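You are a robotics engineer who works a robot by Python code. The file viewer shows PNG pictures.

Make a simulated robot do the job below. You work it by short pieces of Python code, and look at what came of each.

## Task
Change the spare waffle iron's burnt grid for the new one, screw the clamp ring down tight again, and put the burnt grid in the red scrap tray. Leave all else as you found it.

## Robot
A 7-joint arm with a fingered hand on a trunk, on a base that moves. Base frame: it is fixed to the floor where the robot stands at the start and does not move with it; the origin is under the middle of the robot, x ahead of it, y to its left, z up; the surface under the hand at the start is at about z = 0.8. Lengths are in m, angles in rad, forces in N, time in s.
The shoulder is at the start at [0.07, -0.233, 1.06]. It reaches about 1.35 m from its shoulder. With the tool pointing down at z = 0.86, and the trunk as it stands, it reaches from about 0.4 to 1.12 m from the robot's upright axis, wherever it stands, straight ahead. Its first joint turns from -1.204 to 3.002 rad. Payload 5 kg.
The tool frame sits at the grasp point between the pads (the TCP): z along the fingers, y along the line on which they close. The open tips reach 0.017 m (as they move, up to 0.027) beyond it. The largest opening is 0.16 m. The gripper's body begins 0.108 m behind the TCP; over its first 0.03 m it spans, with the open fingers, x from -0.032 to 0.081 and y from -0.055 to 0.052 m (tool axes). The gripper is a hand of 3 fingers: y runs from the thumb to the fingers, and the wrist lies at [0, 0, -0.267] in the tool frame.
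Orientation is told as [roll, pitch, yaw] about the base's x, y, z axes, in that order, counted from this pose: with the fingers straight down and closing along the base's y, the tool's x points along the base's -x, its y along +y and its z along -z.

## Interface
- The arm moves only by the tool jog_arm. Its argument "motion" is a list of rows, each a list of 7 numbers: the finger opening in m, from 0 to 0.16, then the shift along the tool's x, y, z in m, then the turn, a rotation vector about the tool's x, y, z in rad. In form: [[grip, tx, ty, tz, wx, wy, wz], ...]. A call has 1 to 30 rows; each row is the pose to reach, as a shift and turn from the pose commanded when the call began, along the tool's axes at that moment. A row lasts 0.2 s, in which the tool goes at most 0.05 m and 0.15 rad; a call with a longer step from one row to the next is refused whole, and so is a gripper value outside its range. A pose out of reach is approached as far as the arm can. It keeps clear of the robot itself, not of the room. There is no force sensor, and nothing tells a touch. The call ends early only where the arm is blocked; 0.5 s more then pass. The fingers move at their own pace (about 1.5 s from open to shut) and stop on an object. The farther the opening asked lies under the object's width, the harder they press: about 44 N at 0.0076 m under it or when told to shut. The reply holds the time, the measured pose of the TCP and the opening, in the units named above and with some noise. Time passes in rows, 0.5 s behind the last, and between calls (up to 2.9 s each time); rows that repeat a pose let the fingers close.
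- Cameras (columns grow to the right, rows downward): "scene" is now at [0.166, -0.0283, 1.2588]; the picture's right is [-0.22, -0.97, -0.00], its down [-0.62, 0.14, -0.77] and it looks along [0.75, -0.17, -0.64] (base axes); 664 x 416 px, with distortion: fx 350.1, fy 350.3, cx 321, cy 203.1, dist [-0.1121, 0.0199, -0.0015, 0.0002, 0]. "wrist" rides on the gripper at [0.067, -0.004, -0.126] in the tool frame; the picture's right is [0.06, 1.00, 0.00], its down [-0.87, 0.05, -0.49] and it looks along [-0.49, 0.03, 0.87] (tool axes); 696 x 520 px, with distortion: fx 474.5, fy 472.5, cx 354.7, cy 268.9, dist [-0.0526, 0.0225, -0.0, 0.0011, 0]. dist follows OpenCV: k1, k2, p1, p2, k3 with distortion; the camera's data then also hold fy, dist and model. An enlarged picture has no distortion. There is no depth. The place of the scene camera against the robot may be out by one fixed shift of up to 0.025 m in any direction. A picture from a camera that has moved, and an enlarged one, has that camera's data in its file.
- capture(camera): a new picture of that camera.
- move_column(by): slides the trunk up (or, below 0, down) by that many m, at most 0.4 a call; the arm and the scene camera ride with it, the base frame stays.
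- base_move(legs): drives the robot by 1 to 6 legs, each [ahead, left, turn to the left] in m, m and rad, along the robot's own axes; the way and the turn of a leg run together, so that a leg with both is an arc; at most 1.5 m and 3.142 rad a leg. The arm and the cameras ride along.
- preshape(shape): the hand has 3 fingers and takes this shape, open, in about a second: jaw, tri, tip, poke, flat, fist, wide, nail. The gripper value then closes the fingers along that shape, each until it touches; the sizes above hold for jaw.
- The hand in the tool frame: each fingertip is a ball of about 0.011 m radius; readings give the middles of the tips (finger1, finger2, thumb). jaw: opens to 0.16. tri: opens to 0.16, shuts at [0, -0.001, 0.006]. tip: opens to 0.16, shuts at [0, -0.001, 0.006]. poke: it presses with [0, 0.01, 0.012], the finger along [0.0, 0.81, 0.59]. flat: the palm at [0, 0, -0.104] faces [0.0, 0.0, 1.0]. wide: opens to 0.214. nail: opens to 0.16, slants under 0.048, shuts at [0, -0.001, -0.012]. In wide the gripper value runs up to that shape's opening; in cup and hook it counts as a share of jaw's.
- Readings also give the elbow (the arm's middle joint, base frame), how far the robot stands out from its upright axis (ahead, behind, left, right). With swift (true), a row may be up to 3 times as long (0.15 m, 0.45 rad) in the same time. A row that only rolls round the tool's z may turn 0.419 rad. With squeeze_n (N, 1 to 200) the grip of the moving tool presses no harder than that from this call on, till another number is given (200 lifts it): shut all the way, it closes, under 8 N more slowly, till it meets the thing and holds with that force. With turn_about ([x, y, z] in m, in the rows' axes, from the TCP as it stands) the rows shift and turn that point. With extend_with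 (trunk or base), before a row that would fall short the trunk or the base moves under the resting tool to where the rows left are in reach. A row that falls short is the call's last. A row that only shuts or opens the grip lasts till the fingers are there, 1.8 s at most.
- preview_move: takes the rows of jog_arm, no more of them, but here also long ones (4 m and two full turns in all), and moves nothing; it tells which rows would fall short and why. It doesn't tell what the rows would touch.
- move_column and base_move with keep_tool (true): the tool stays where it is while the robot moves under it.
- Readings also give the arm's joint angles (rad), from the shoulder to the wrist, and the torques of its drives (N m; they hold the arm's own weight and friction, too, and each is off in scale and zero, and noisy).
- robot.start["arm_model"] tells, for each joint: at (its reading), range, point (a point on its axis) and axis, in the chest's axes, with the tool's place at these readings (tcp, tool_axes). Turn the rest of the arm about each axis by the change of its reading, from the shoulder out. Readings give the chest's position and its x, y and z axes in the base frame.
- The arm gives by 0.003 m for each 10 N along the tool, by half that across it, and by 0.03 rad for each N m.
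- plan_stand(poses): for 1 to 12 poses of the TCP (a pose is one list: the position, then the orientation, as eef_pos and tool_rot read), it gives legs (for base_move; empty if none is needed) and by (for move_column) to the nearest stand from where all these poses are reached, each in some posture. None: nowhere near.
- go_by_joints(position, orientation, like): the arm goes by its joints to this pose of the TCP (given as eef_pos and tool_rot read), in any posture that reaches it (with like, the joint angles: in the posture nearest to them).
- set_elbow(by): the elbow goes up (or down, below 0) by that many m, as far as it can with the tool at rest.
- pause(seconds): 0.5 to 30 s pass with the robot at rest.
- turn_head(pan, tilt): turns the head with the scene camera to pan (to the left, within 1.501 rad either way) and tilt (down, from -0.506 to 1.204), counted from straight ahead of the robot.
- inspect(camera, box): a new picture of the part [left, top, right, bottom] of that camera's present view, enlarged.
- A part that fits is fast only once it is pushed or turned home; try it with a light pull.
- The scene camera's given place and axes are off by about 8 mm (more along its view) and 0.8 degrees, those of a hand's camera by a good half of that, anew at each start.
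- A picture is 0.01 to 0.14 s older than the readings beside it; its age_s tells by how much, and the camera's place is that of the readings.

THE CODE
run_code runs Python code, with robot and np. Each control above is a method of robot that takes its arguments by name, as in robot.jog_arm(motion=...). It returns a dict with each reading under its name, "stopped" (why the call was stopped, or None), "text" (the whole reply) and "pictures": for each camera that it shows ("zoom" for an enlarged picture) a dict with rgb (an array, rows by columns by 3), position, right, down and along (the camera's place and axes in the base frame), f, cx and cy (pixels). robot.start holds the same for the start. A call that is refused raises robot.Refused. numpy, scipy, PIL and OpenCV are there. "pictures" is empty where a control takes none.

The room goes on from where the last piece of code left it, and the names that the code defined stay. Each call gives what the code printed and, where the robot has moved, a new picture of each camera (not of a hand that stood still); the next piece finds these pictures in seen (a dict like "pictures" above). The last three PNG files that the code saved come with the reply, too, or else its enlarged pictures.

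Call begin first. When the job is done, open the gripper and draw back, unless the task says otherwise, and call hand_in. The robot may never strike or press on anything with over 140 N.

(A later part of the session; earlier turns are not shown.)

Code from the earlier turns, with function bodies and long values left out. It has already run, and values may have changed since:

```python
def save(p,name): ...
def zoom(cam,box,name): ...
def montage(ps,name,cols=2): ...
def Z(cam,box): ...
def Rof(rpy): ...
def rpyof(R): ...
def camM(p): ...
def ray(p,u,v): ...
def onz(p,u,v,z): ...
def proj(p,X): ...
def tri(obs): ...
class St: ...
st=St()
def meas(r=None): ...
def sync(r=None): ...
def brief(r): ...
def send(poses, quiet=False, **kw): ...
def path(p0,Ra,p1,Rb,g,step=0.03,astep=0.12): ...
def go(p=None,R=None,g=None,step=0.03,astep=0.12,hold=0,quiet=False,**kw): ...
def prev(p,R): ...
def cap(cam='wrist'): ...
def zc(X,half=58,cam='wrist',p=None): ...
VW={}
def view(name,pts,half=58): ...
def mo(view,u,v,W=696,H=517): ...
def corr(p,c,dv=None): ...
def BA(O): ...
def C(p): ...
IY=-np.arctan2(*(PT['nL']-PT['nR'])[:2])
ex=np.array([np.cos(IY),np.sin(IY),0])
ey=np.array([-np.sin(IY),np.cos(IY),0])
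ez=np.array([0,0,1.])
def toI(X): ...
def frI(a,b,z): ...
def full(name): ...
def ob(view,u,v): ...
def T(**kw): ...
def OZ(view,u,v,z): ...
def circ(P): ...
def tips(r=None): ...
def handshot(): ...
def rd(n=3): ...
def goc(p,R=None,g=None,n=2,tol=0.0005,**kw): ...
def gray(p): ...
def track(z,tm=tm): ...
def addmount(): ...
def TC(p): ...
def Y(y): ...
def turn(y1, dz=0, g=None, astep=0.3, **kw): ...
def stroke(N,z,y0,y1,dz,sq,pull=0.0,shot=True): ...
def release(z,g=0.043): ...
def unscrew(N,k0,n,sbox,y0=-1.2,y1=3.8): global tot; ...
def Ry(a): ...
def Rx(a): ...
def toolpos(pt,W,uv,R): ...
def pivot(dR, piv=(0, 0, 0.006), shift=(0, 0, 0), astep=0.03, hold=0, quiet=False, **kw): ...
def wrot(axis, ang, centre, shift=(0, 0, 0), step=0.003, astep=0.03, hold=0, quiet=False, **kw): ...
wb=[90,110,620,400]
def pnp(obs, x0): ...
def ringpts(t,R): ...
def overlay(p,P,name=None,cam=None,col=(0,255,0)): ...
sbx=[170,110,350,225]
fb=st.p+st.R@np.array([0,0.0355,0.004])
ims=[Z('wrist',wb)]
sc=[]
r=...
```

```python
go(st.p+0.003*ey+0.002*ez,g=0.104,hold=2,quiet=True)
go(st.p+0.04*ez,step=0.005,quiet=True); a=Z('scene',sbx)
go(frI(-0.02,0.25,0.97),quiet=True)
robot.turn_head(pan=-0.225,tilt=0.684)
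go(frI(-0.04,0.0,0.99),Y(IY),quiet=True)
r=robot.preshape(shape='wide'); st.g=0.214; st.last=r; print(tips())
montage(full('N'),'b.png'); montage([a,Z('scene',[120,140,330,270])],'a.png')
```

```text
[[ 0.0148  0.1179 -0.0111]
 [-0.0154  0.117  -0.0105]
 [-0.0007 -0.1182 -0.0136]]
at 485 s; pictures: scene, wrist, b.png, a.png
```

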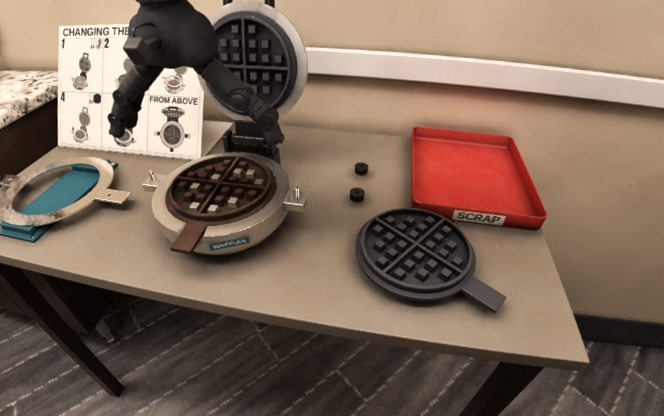

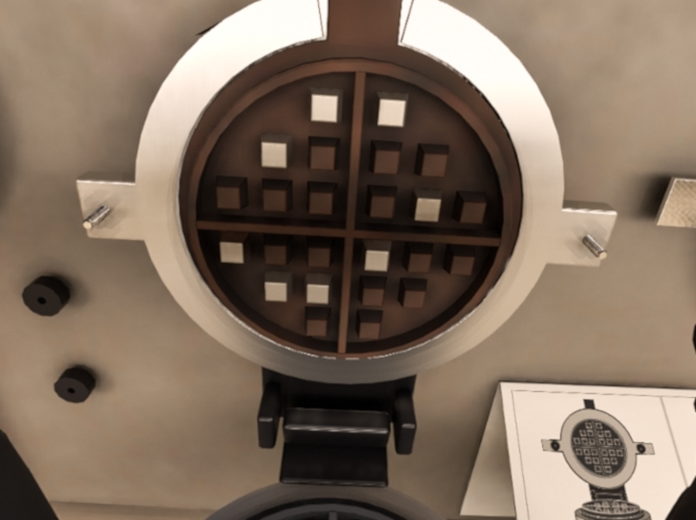

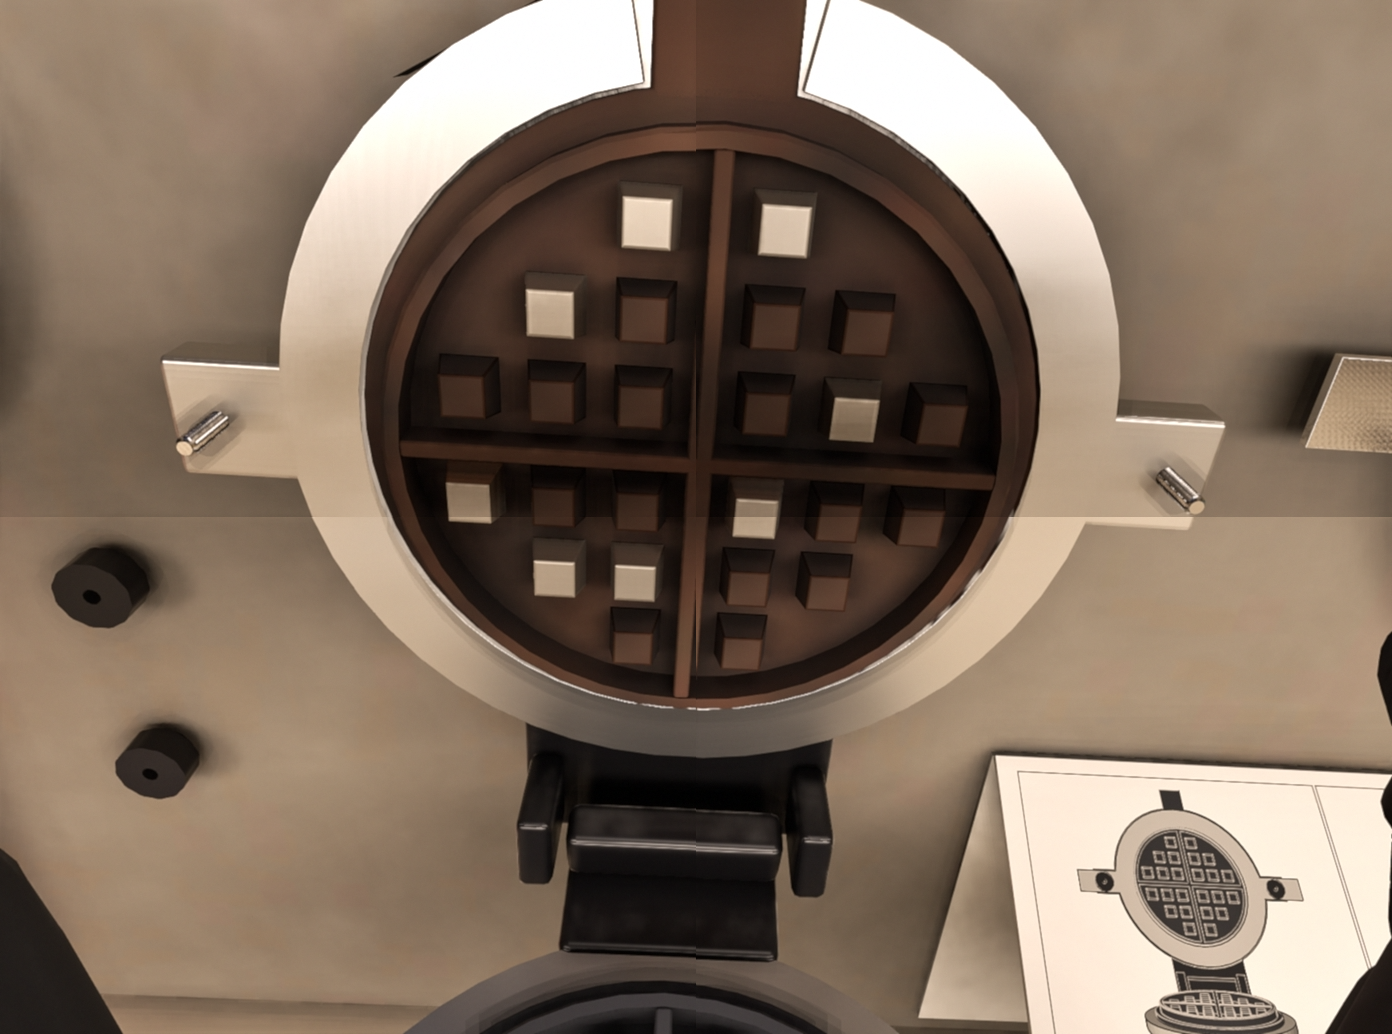

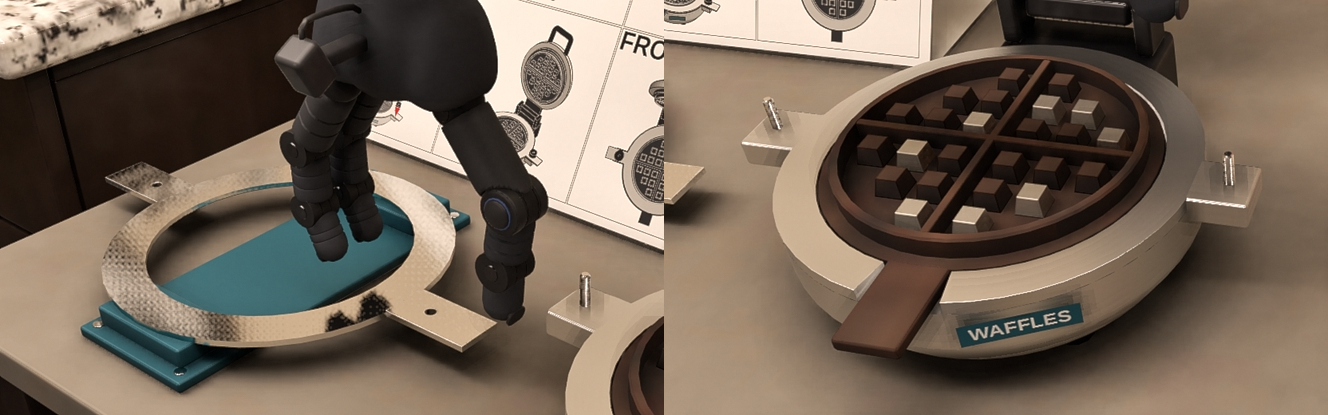

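```python
c,rr,res=circ([OZ('N',u,v,0.8828) for u,v in [(720,130),(386,400),(1018,430),(690,708),(470,222),(940,240)]]); print('rim',toI([*c,0]),rr,res)
c,rr,res=circ([OZ('N',u,v,0.8712) for u,v in [(560,110),(364,380),(1041,400),(900,135),(420,225)]]); print('wall inner',toI([*c,0]),rr,res)
print('studs',toI(OZ('N',186,447,0.8915)),toI(OZ('N',1196,507,0.8915)),toI(OZ('N',222,418,0.8715)),toI(OZ('N',1164,475,0.8715)))
go(frI(0,0,0.93),Y(IY)@Rx(-0.01),g=0.184,step=0.02,hold=2); print(tips())
r=go(frI(0,0,0.895),step=0.008,hold=2); print(toI(r['eef_pos']))
gb=[135,125,315,260]
montage([Z('scene',[140,160,200,205]),Z('scene',[250,170,310,215]),Z('wrist',[0,0,696,520])],'a.png')
```

```text
rim [ 0.0002 -0.0013  0.    ] 0.08565114471718314 [ 0.0006 -0.0002  0.0006 -0.0001  0.0001 -0.0011]
wall inner [-0.0008 -0.0006  0.    ] 0.0952178907592761 [-0.0001  0.0004 -0.0002  0.0004 -0.0005]
studs [-0.001  -0.1369  0.8915] [-0.0009  0.1338  0.8915] [-0.0013 -0.1365  0.8715] [-0.0011  0.1336  0.8715]
t 487.1 pos [0.6844 0.0345 0.9286] rot [ 0.009  0.    -0.421] open 0.1844 stop None err [-0.5 -1.1 -1.4] q [ 2.264  0.279 -1.993  1.864 -1.164  0.569  1.986]
[[ 0.0151  0.1034 -0.0006]
 [-0.0156  0.1024 -0.0009]
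 [ 0.0003 -0.104  -0.0027]]
t 488.6 pos [0.6838 0.0357 0.8964] rot [ 0.009  0.    -0.421] open 0.1844 stop None err [-1.1  0.1  1.4] q [ 2.227  0.278 -2.005  1.883 -1.14   0.52   2.007]
[-0.0011 -0.0004  0.8964]
at 489 s; pictures: scene, wrist, a.png
```

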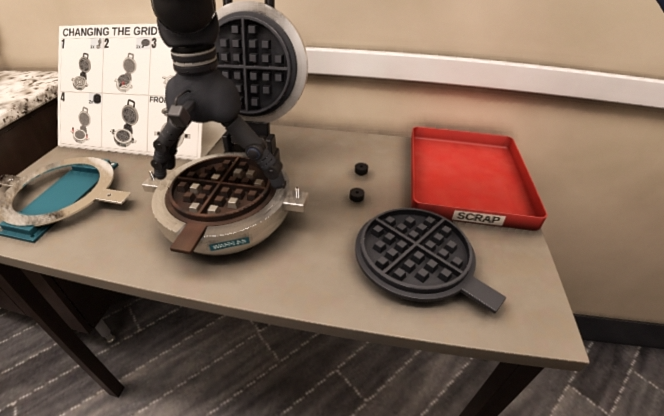

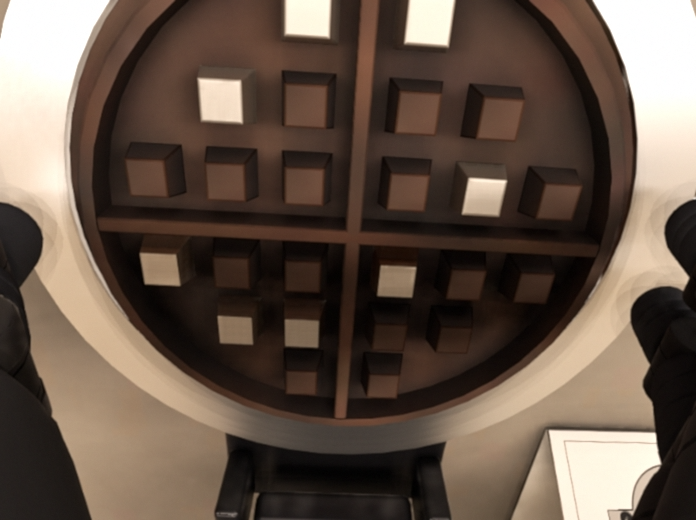

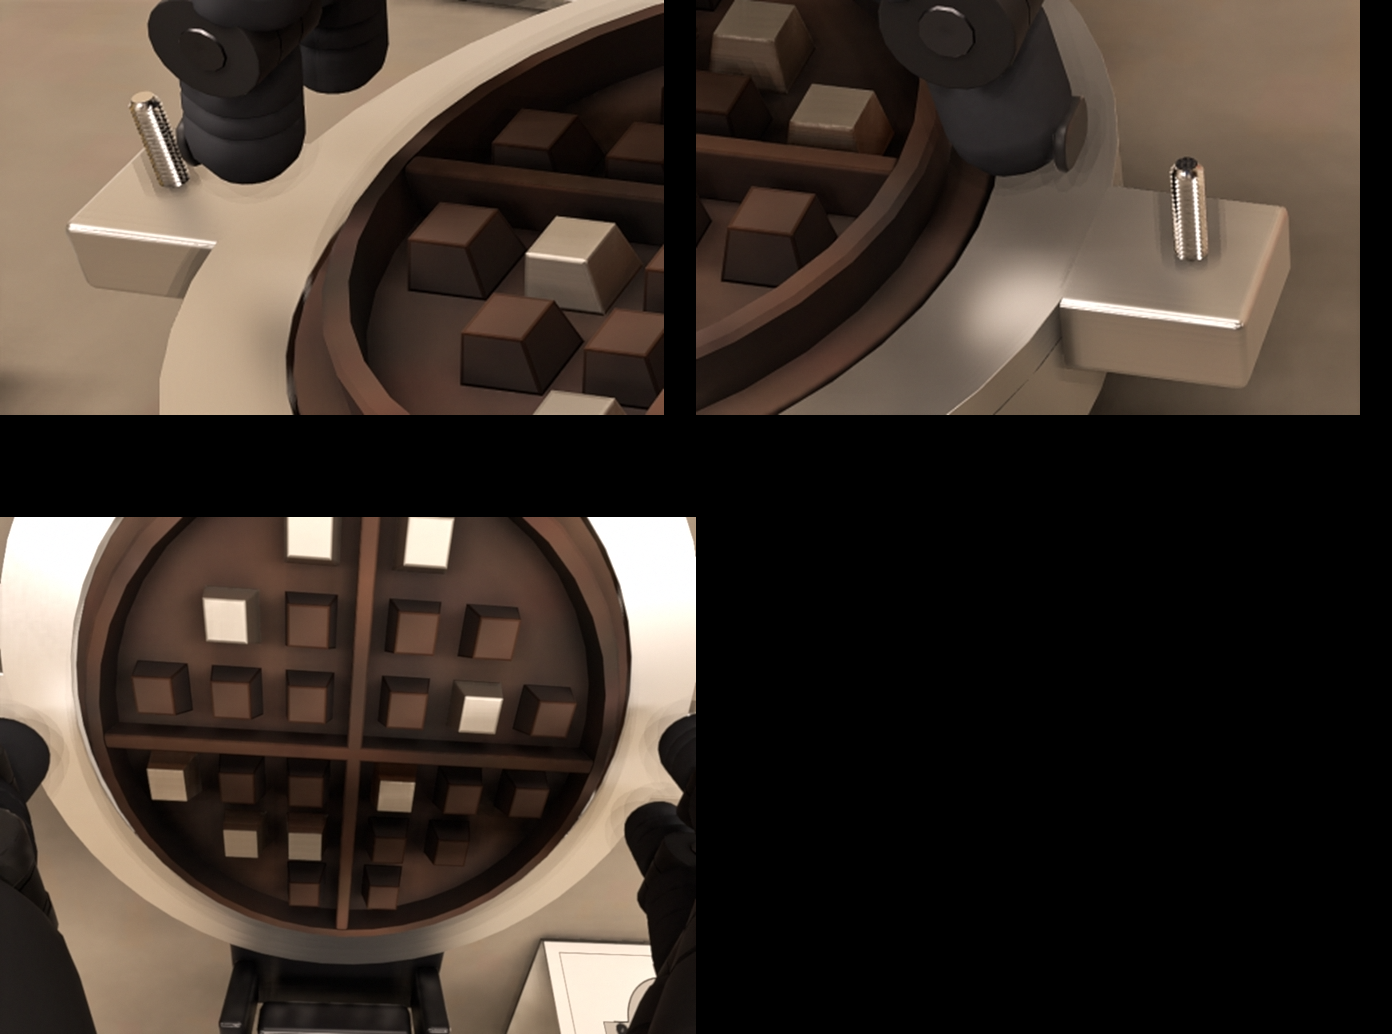

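```python
go(g=0.175,hold=2,quiet=True); print(st.last['opening'],tips().ravel())
for zz in [0.889,0.887,0.886,0.885,0.884,0.883]:
    r=go(frI(0,0,zz),quiet=True,hold=1); print(zz,np.array(r['eef_pos']),np.array(r['joint torques']),tips()[:,2])
    if r['joint torques'][0]<41.0 and zz<0.8865: break
fl=[140,160,200,205]; fr=[250,170,310,215]
montage([Z('scene',fl),Z('scene',fr)],'a.png')
```

```text
0.1718 [ 0.0154  0.0982  0.0019 -0.0151  0.0978  0.0017  0.0003 -0.0994  0.0008]
0.889 [0.6851 0.0371 0.888 ] [46.63  3.91 10.13 -9.98 -0.67 -0.09 -0.11] [0.0019 0.0017 0.0008]
0.887 [0.6852 0.0374 0.888 ] [ 46.04   3.3   10.11 -11.94  -0.78  -0.02  -0.32] [0.0019 0.0017 0.0008]
0.886 [0.6849 0.0371 0.8873] [47.41  4.02  9.94 -9.78 -0.75 -0.12 -0.02] [0.0019 0.0017 0.0008]
0.885 [0.6861 0.035  0.8847] [46.68  3.53  9.3  -9.64 -0.76 -0.04 -0.09] [0.0019 0.0017 0.0008]
0.884 [0.6852 0.0362 0.884 ] [ 46.25   2.55   9.9  -11.03  -0.78  -0.15  -0.06] [0.0019 0.0017 0.0008]
0.883 [0.6845 0.0351 0.8815] [46.81  4.03  9.72 -9.73 -0.49 -0.27 -0.08] [0.0019 0.0017 0.0008]
at 493 s; pictures: scene, wrist, a.png
```

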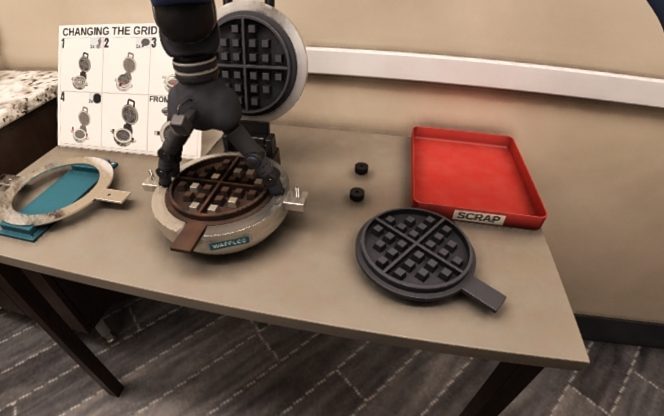

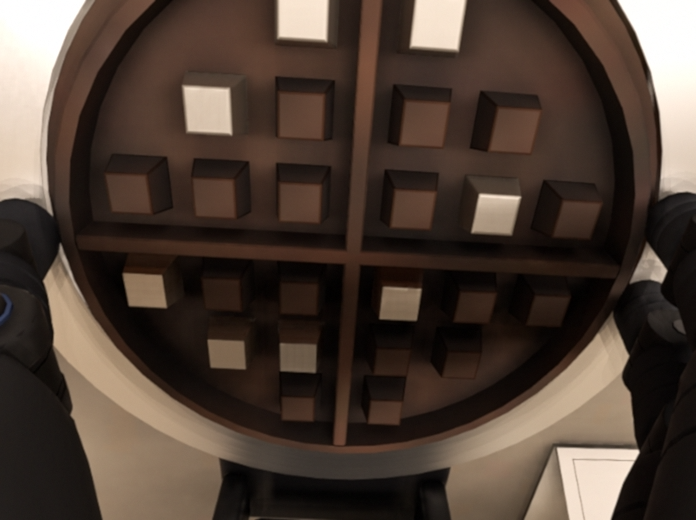

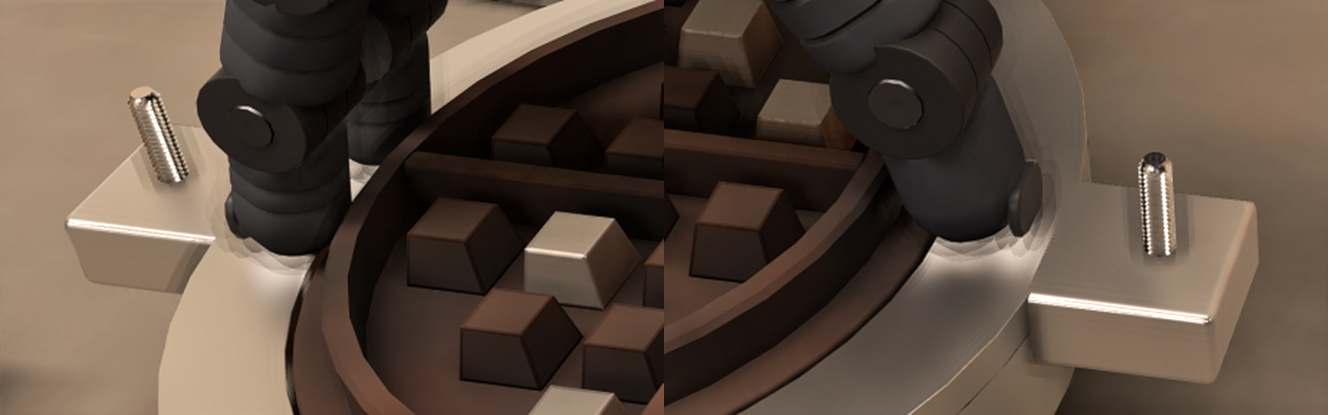

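```python
go(frI(0,0,0.8842),quiet=True)
r=go(g=0.0,squeeze_n=8); r=go(hold=2); print(tips().ravel(),r['joint torques'])
sc=[Z('scene',fl),Z('scene',fr)]
if r['opening']>0.155:
    r=go(g=0.0,squeeze_n=16,hold=3); print(tips().ravel(),r['joint torques'])
    r=go(st.p+0.008*ez,step=0.002,hold=2); print(tips().ravel(),r['joint torques'])
    sc+=[Z('scene',fl),Z('scene',fr)]
montage(sc,'a.png'); save(Z('scene',gb),'b.png')
```

```text
t 494.7 pos [0.6837 0.0351 0.8848] rot [ 0.007  0.    -0.421] open 0.1658 stop None err [-1.2 -0.5  0.6] q [ 2.218  0.272 -2.016  1.888 -1.127  0.506  2.014]
t 495.5 pos [0.6839 0.0353 0.8853] rot [ 0.013  0.002 -0.422] open 0.1626 stop None err [-1.  -0.3  1.1] q [ 2.218  0.276 -2.016  1.89  -1.126  0.506  2.014]
[ 0.0154  0.094   0.0044 -0.0148  0.093   0.0046  0.     -0.0964  0.0016] [44.75, 2.47, 7.19, -7.6, -2.03, 0.2, -0.21]
t 496.4 pos [0.6839 0.0355 0.8853] rot [ 0.011  0.002 -0.422] open 0.1602 stop None err [-1.  -0.1  1.1] q [ 2.218  0.276 -2.016  1.888 -1.126  0.506  2.014]
[ 0.0154  0.094   0.0044 -0.0153  0.0924  0.0041  0.     -0.0956  0.0025] [44.23, 3.33, 6.73, -7.55, -2.13, 0.35, -0.14]
t 498.1 pos [0.6851 0.0363 0.8943] rot [ 0.015  0.001 -0.421] open 0.1552 stop None err [0.2 0.7 2.1] q [ 2.229  0.278 -2.009  1.885 -1.133  0.518  2.009]
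[ 0.0148  0.0867  0.0059 -0.015   0.0865  0.0057 -0.0005 -0.0923  0.0032] [41.71, 3.43, 8.34, -7.7, -1.25, -0.1, -0.26]
at 498 s; pictures: scene, wrist, a.png, b.png
```

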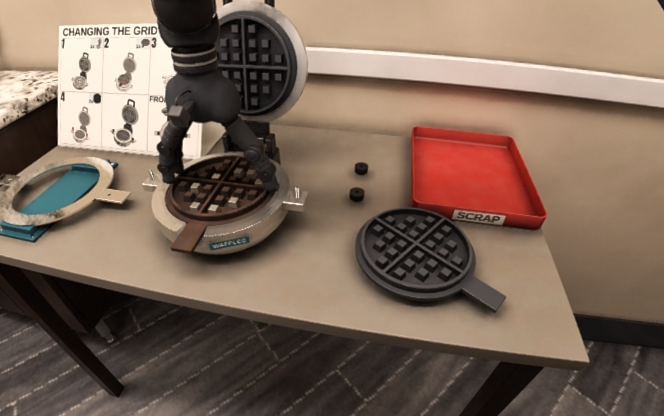

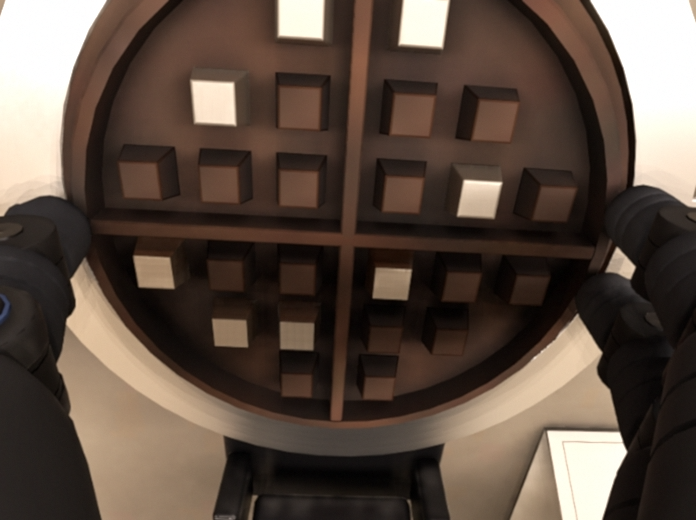

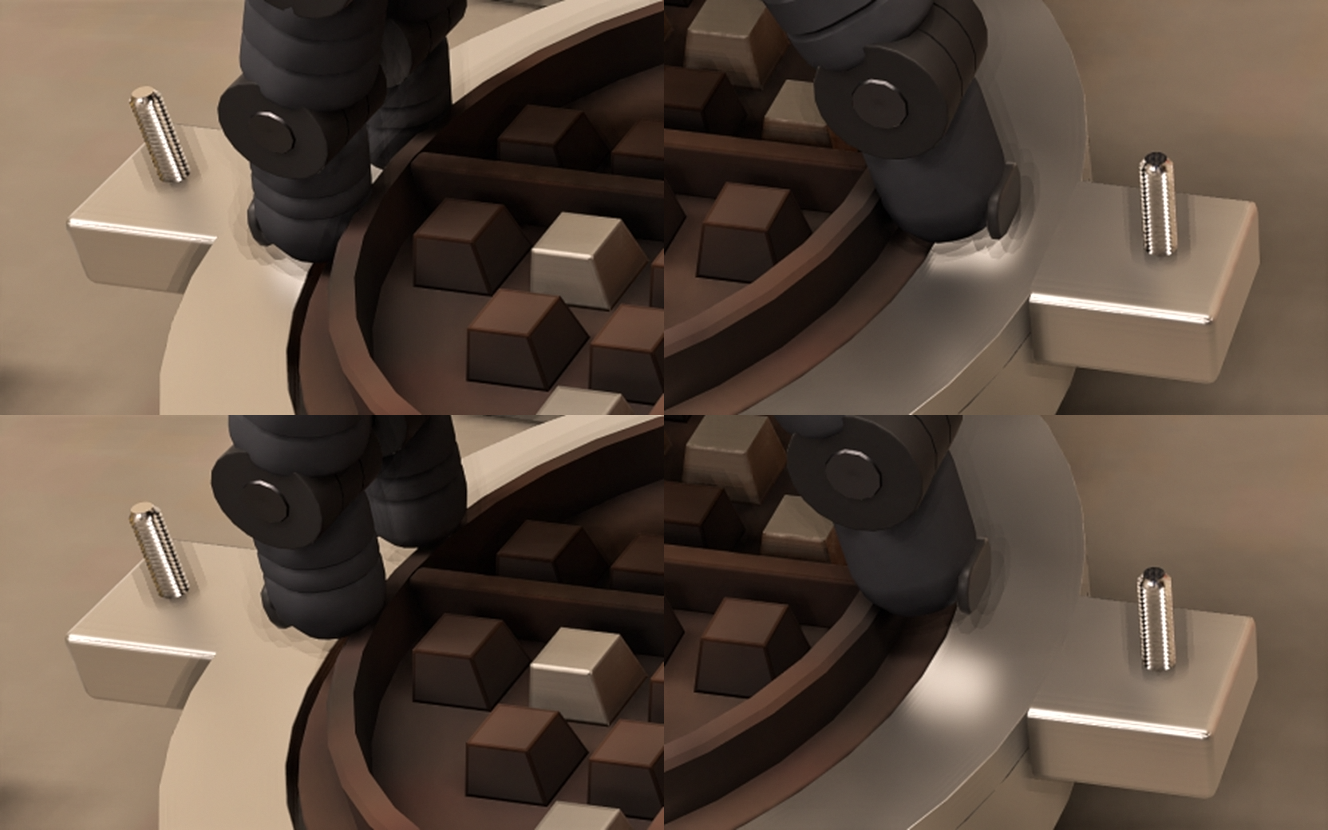

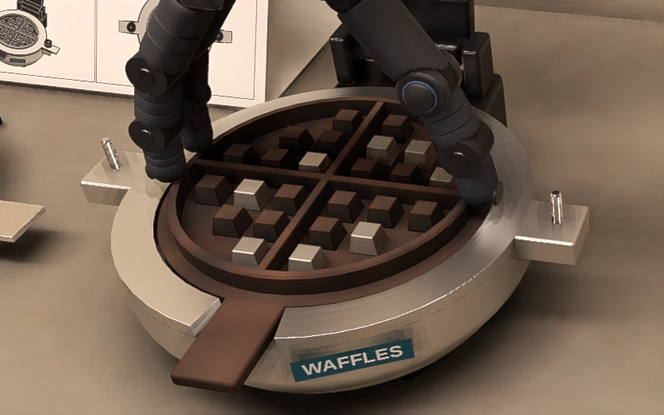

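```python
go(g=0.178,hold=2,quiet=True)
r=go(frI(0,-0.0005,0.8865),Y(IY)@Rx(-0.012),step=0.003,hold=2); print(tips().ravel(),r['joint torques'])
r=go(g=0.0,squeeze_n=12); print(tips().ravel(),r['joint torques'])
for k in range(3):
    r=go(hold=4); print(tips().ravel(),r['joint torques'])
montage([Z('scene',fl),Z('scene',fr)],'a.png')
```

```text
t 500.5 pos [0.6842 0.0347 0.8864] rot [ 0.01   0.002 -0.423] open 0.1764 stop None err [-0.5 -0.5 -0.1] q [ 2.218  0.276 -2.011  1.89  -1.133  0.506  2.014]
[ 0.0152  0.1     0.0016 -0.0152  0.0999  0.0007  0.0001 -0.1018 -0.0012] [47.03, 3.36, 9.31, -10.83, -0.63, -0.05, -0.21]
t 501.7 pos [0.6837 0.0362 0.8865] rot [ 0.009  0.002 -0.423] open 0.1655 stop None err [-1.  1.  0.] q [ 2.218  0.276 -2.011  1.888 -1.133  0.508  2.012]
[ 0.0153  0.0925  0.0052 -0.0144  0.093   0.0058 -0.0005 -0.095   0.0031] [44.5, 2.48, 9.21, -9.14, -0.95, 0.07, -0.34]
t 502.8 pos [0.6837 0.0362 0.8868] rot [ 0.009  0.003 -0.423] open 0.1638 stop None err [-1.   1.   0.3] q [ 2.218  0.276 -2.011  1.888 -1.133  0.51   2.012]
[ 0.0153  0.0925  0.0052 -0.0144  0.093   0.0058 -0.0005 -0.095   0.0031] [45.14, 3.68, 8.31, -9.85, -0.88, 0.19, -0.25]
t 503.9 pos [0.6837 0.0362 0.8868] rot [ 0.009  0.003 -0.423] open 0.1638 stop None err [-1.   1.   0.3] q [ 2.218  0.276 -2.011  1.888 -1.133  0.51   2.012]
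[ 0.0153  0.0925  0.0052 -0.0144  0.093   0.0058 -0.0005 -0.095   0.0031] [44.4, 2.7, 10.07, -9.72, -1.02, 0.03, -0.24]
t 505.0 pos [0.6837 0.0362 0.8868] rot [ 0.009  0.003 -0.423] open 0.1638 stop None err [-1.   1.   0.3] q [ 2.218  0.276 -2.011  1.888 -1.133  0.51   2.012]
[ 0.0153  0.0925  0.0052 -0.0144  0.093   0.0058 -0.0005 -0.095   0.0031] [44.65, 3.81, 7.8, -9.11, -1.1, 0.11, -0.14]
at 505 s; pictures: scene, wrist, a.png
```

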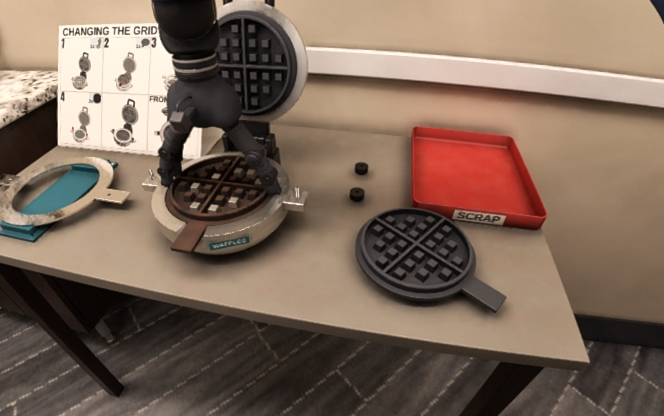

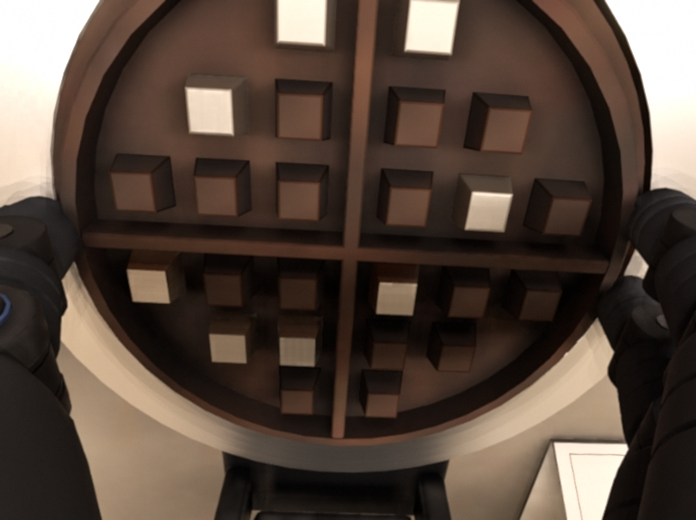

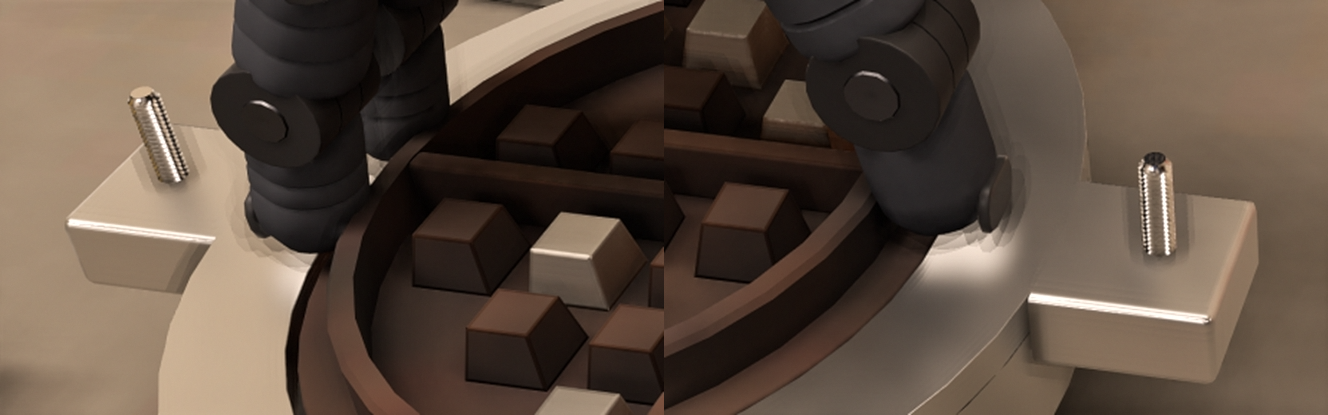

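```python
r=go(st.p+0.001*ey-0.0005*ez,g=0.0,squeeze_n=28,hold=5); print(tips().ravel(),r['joint torques'])
sc=[Z('scene',fl),Z('scene',fr)]; ims=[cap()]
r=go(st.p+0.003*ez,step=0.001,hold=2); print(tips().ravel(),r['joint torques'])
sc+=[Z('scene',fl),Z('scene',fr)]; ims.append(cap())
montage(sc,'a.png'); montage(ims,'b.png')
```

```text
t 506.3 pos [0.6834 0.0355 0.8872] rot [ 0.009  0.003 -0.423] open 0.162 stop None err [-1.7 -0.6  1.2] q [ 2.218  0.274 -2.011  1.887 -1.133  0.51   2.012]
[ 0.0154  0.0921  0.005  -0.0147  0.0924  0.0055 -0.0001 -0.0933  0.0042] [43.32, 2.25, 9.57, -8.7, -0.5, -0.05, -0.04]
t 507.4 pos [0.6841 0.0346 0.8877] rot [ 0.013  0.003 -0.422] open 0.1619 stop None err [-1.  -1.5 -1.3] q [ 2.22   0.279 -2.009  1.89  -1.133  0.51   2.012]
[ 0.0144  0.0919  0.0056 -0.0147  0.0924  0.0055 -0.0001 -0.0933  0.0042] [46.45, 4.84, 9.51, -10.58, -1.38, -0.27, -0.07]
at 507 s; pictures: scene, wrist, a.png, b.png
```

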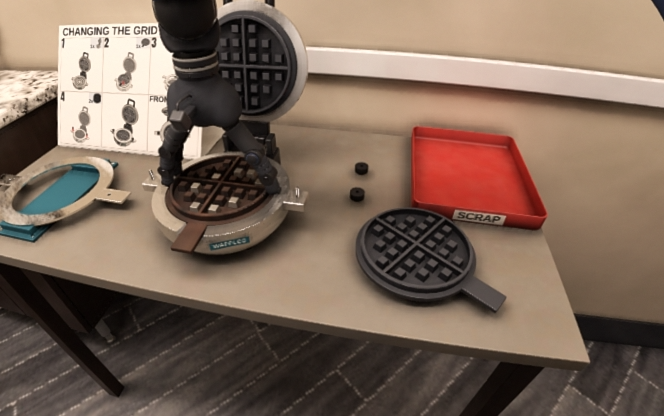

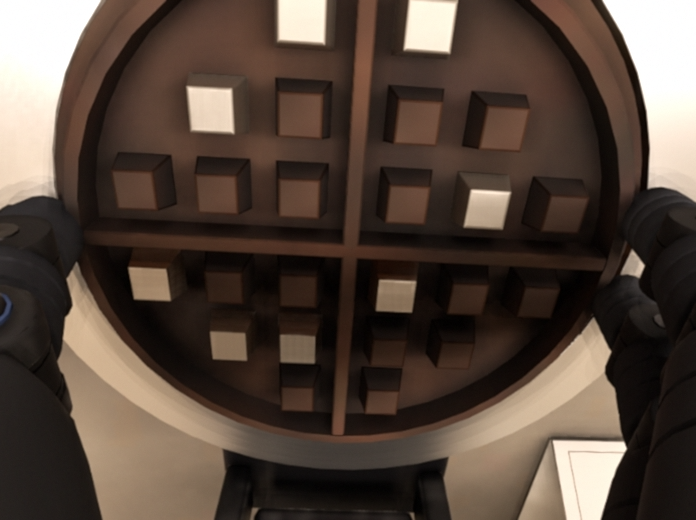

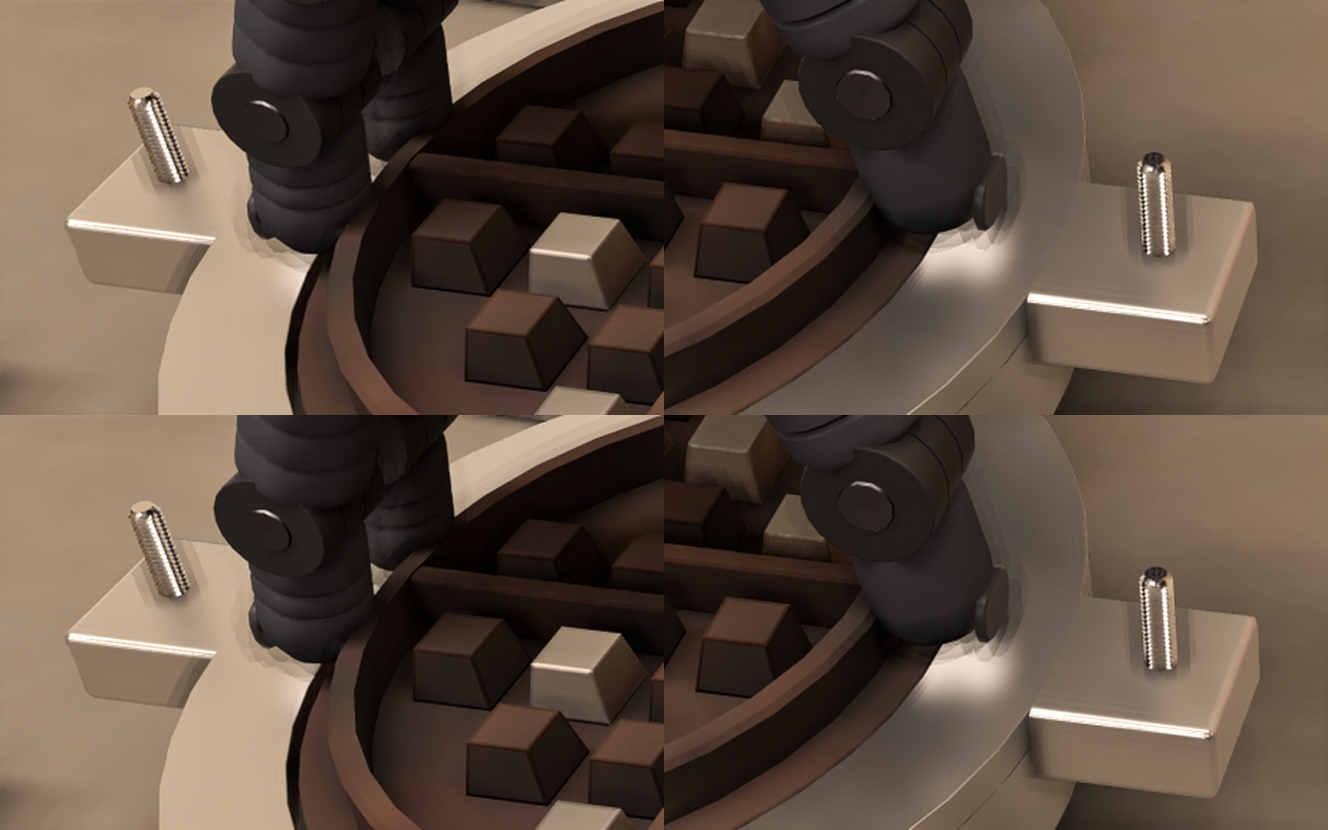

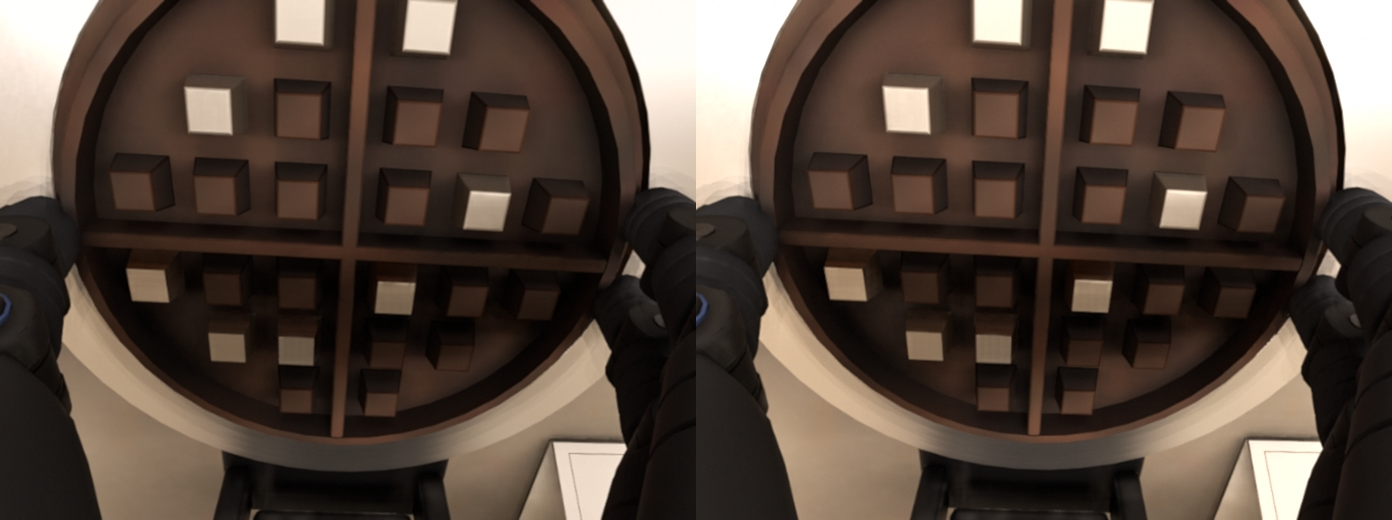

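```python
sc=[]
for k in range(2):
    r=go(st.p+0.002*ez,step=0.001,hold=2); print(tips().ravel(),r['joint torques'])
    sc+=[Z('scene',fl),Z('scene',fr)]
montage(sc,'a.png')
```

```text
t 508.5 pos [0.6827 0.0345 0.8968] rot [ 0.031 -0.004 -0.426] open 0.1557 stop None err [-2.4 -1.6  5.8] q [ 2.227  0.29  -2.002  1.895 -1.131  0.504  2.018]
[ 0.0147  0.0799  0.0096 -0.0145  0.0803  0.0091  0.     -0.0891  0.006 ] [35.56, -2.12, 5.89, -7.13, 1.63, -0.81, -0.06]
t 509.4 pos [0.6841 0.0358 0.897 ] rot [ 0.033 -0.003 -0.423] open 0.1554 stop None err [-1.  -0.3  4. ] q [ 2.225  0.293 -2.     1.895 -1.127  0.501  2.014]
[ 0.0143  0.0813  0.0076 -0.016   0.0787  0.0103 -0.0005 -0.0905  0.0064] [38.4, -1.29, 8.19, -11.6, 1.37, -1.31, -0.1]
at 509 s; pictures: scene, wrist, a.png
```

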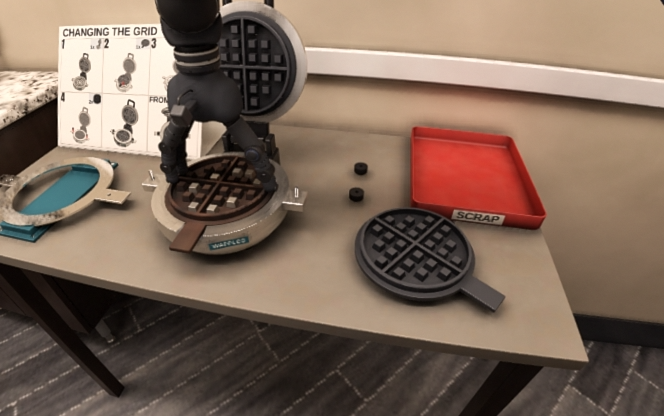

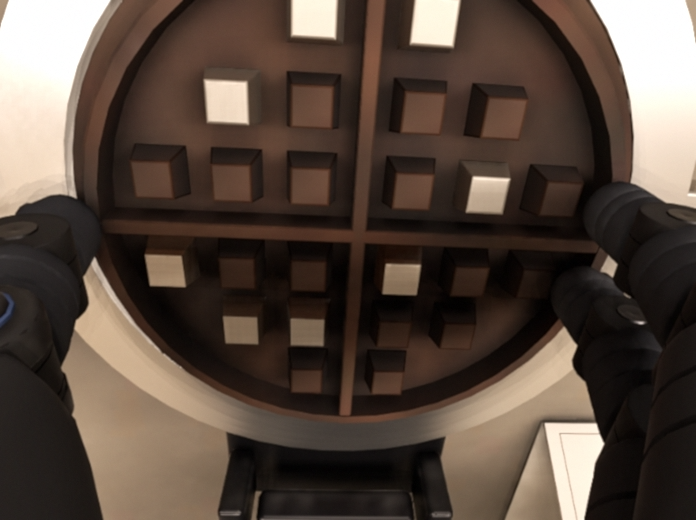

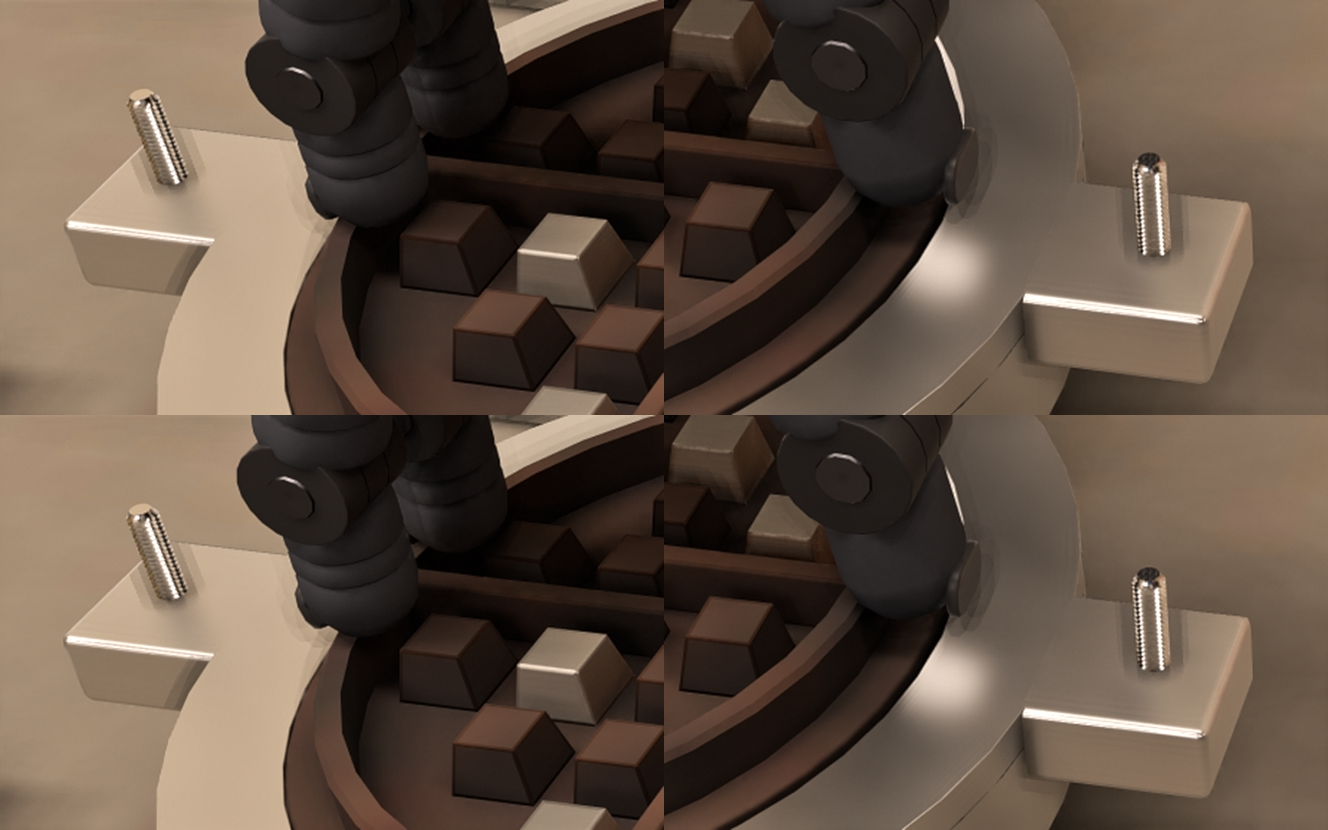

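```python
go(st.p+0.008*ez,g=0.18,hold=3,quiet=True)
go(frI(-0.02,0,0.98),Y(IY),step=0.015,quiet=True)
r=robot.preshape(shape='jaw'); st.g=0.16; go(g=0.03,quiet=True)
ims=[]
for pan,tilt in [(1.45,0.9),(0.7,0.85),(-0.9,0.85),(-1.5,0.9)]:
    r=robot.turn_head(pan=pan,tilt=tilt); ims.append(cap('scene'))
ROOM=ims
montage(ims,'a.png'); robot.turn_head(pan=-0.225,tilt=0.684)
def Ra(theta,up=1,yaw=IY):
    # tool z along the yaw direction pitched down by theta; up=1: fingers on top
    f=np.array([np.cos(yaw),np.sin(yaw),0]); z=f*np.cos(theta)-ez*np.sin(theta); y=up*(f*np.sin(theta)+ez*np.cos(theta)); return np.array([np.cross(y,z),y,z]).T
def PS(L): return robot.plan_stand(poses=[list(map(float,p))+list(map(float,rpyof(R))) for p,R in L])
for up in (1,-1):
    r=PS([(frI(-0.134,0,0.8675),Ra(0.22,up)),(frI(-0.18,0,0.877),Ra(0.22,up)),(frI(-0.1,0,1.0),Ra(0.22,up))]); print(r['text'])
```

```text
legs: None
by: None
legs: [[-0.075, 0.075, 0.0]]
by: -0.3
at 525 s; pictures: scene, wrist, a.png
```

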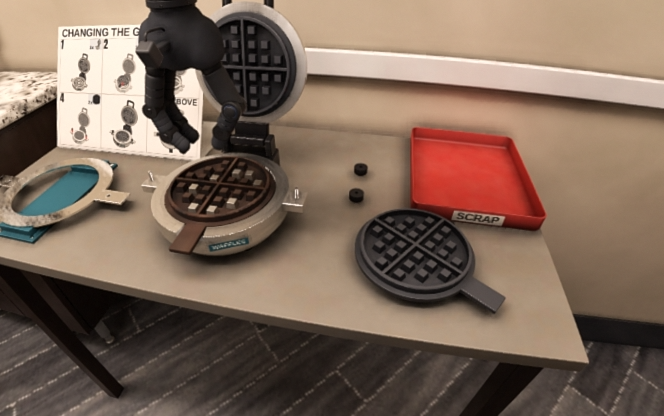

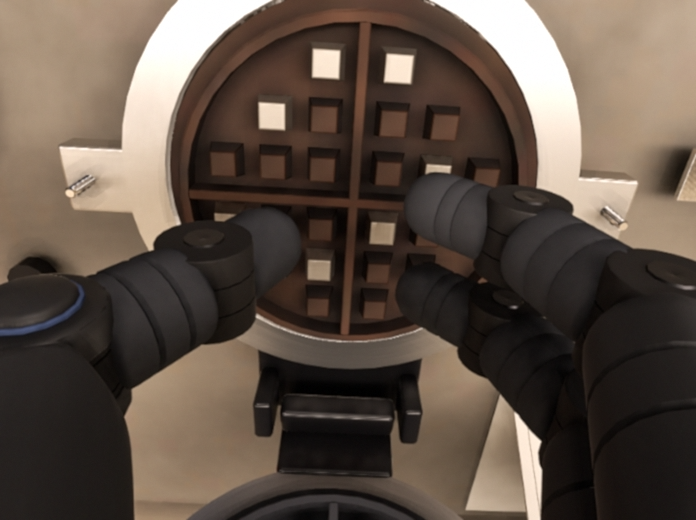

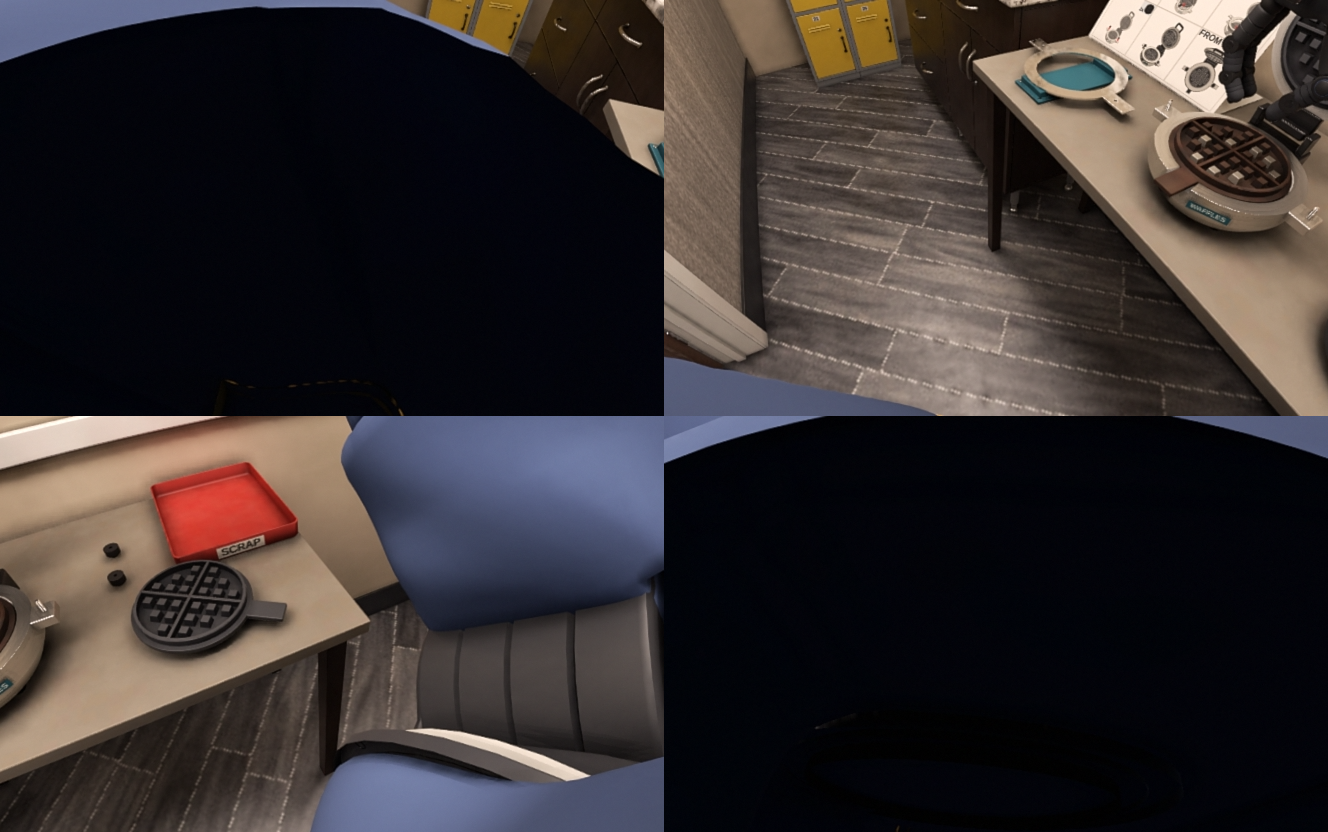

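```python
print('wall corner',onz(ROOM[1],103,345,0),toI(onz(ROOM[1],103,345,0)),'far',onz(ROOM[1],92,82,0),toI(onz(ROOM[1],92,82,0)))
pF=C(VW['F']['full']); print('F',[onz(pF,u,v,0) for u,v in [(170,355),(75,353),(191,392),(187,515)]])
print('wall behind table',toI(onz(ROOM[2],355,612-416,0)),toI(onz(ROOM[2],408,597-416,0)))
st.yaw=IY
go(frI(-0.15,-0.1,1.12),quiet=True)
go([0.50,-0.45,1.15],quiet=True); turn(IY+0.0+1.5,astep=0.3); turn(2.9,astep=0.3)
Rb=Y(2.9)@Ry(-0.55); print(prev(st.p,Rb)); print(st.last['text'])
```

```text
wall corner [-0.0796  0.9298  0.    ] [-1.066   0.4976  0.    ] far [0.7781 2.8272 0.    ] [-1.0706  2.5798  0.    ]
F [array([-0.0581,  0.9349,  0.    ]), array([0.0695, 1.239 , 0.    ]), array([-0.2325,  0.9589,  0.    ]), array([-0.8637,  1.3729,  0.    ])]
wall behind table [ 0.4553 -0.9984  0.    ] [ 0.4217 -1.2869  0.    ]
would fall short: row 1 (row 1: joint 1, 3, 5 at its end (1 is at the shoulder); short by 0.001 m and 0.244 rad; another posture of the arm reaches the last pose; with extend_with the robot looks for a place from which the rows are in reach)
fingertips at the last pose, as now bent (base frame): [[0.505, -0.337, 1.126], [0.479, -0.332, 1.142], [0.505, -0.284, 1.135]]
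time: 532.8
eef_pos: [0.5014, -0.3099, 1.1378]
tool_rot: [-0.005, -0.005, 2.901]
opening: 0.0298
shape: jaw
fingertips: [[0.0149, 0.0251, 0.0064], [-0.015, 0.026, 0.0057], [0.0007, -0.027, 0.0054]]
joint angles: [2.958, 0.771, -2.323, 2.15, -1.452, 0.92, -1.843]
joint torques: [20.88, -18.83, 6.16, -15.56, -0.81, 0.02, -0.14]
elbow: [0.173, -0.6048, 1.4674]
joints allow a turn about the tool's z of: [4.712, -1.047]
trunk travel left (down, up): [-0.446, 0.494]
robot x, y, heading: [0.0005, -0.0003, 0.001]
stands out: [0.592, 0.28, 0.28, 0.708]
chest position: [0.0033, -0.0045, 1.0553]
chest axes: [[1.0, 0.0, -0.0023], [0.0, 1.0, 0.0044], [0.0023, -0.0044, 1.0]]
head pan, tilt: [-0.225, 0.684]
at 533 s; pictures: scene, wrist
```

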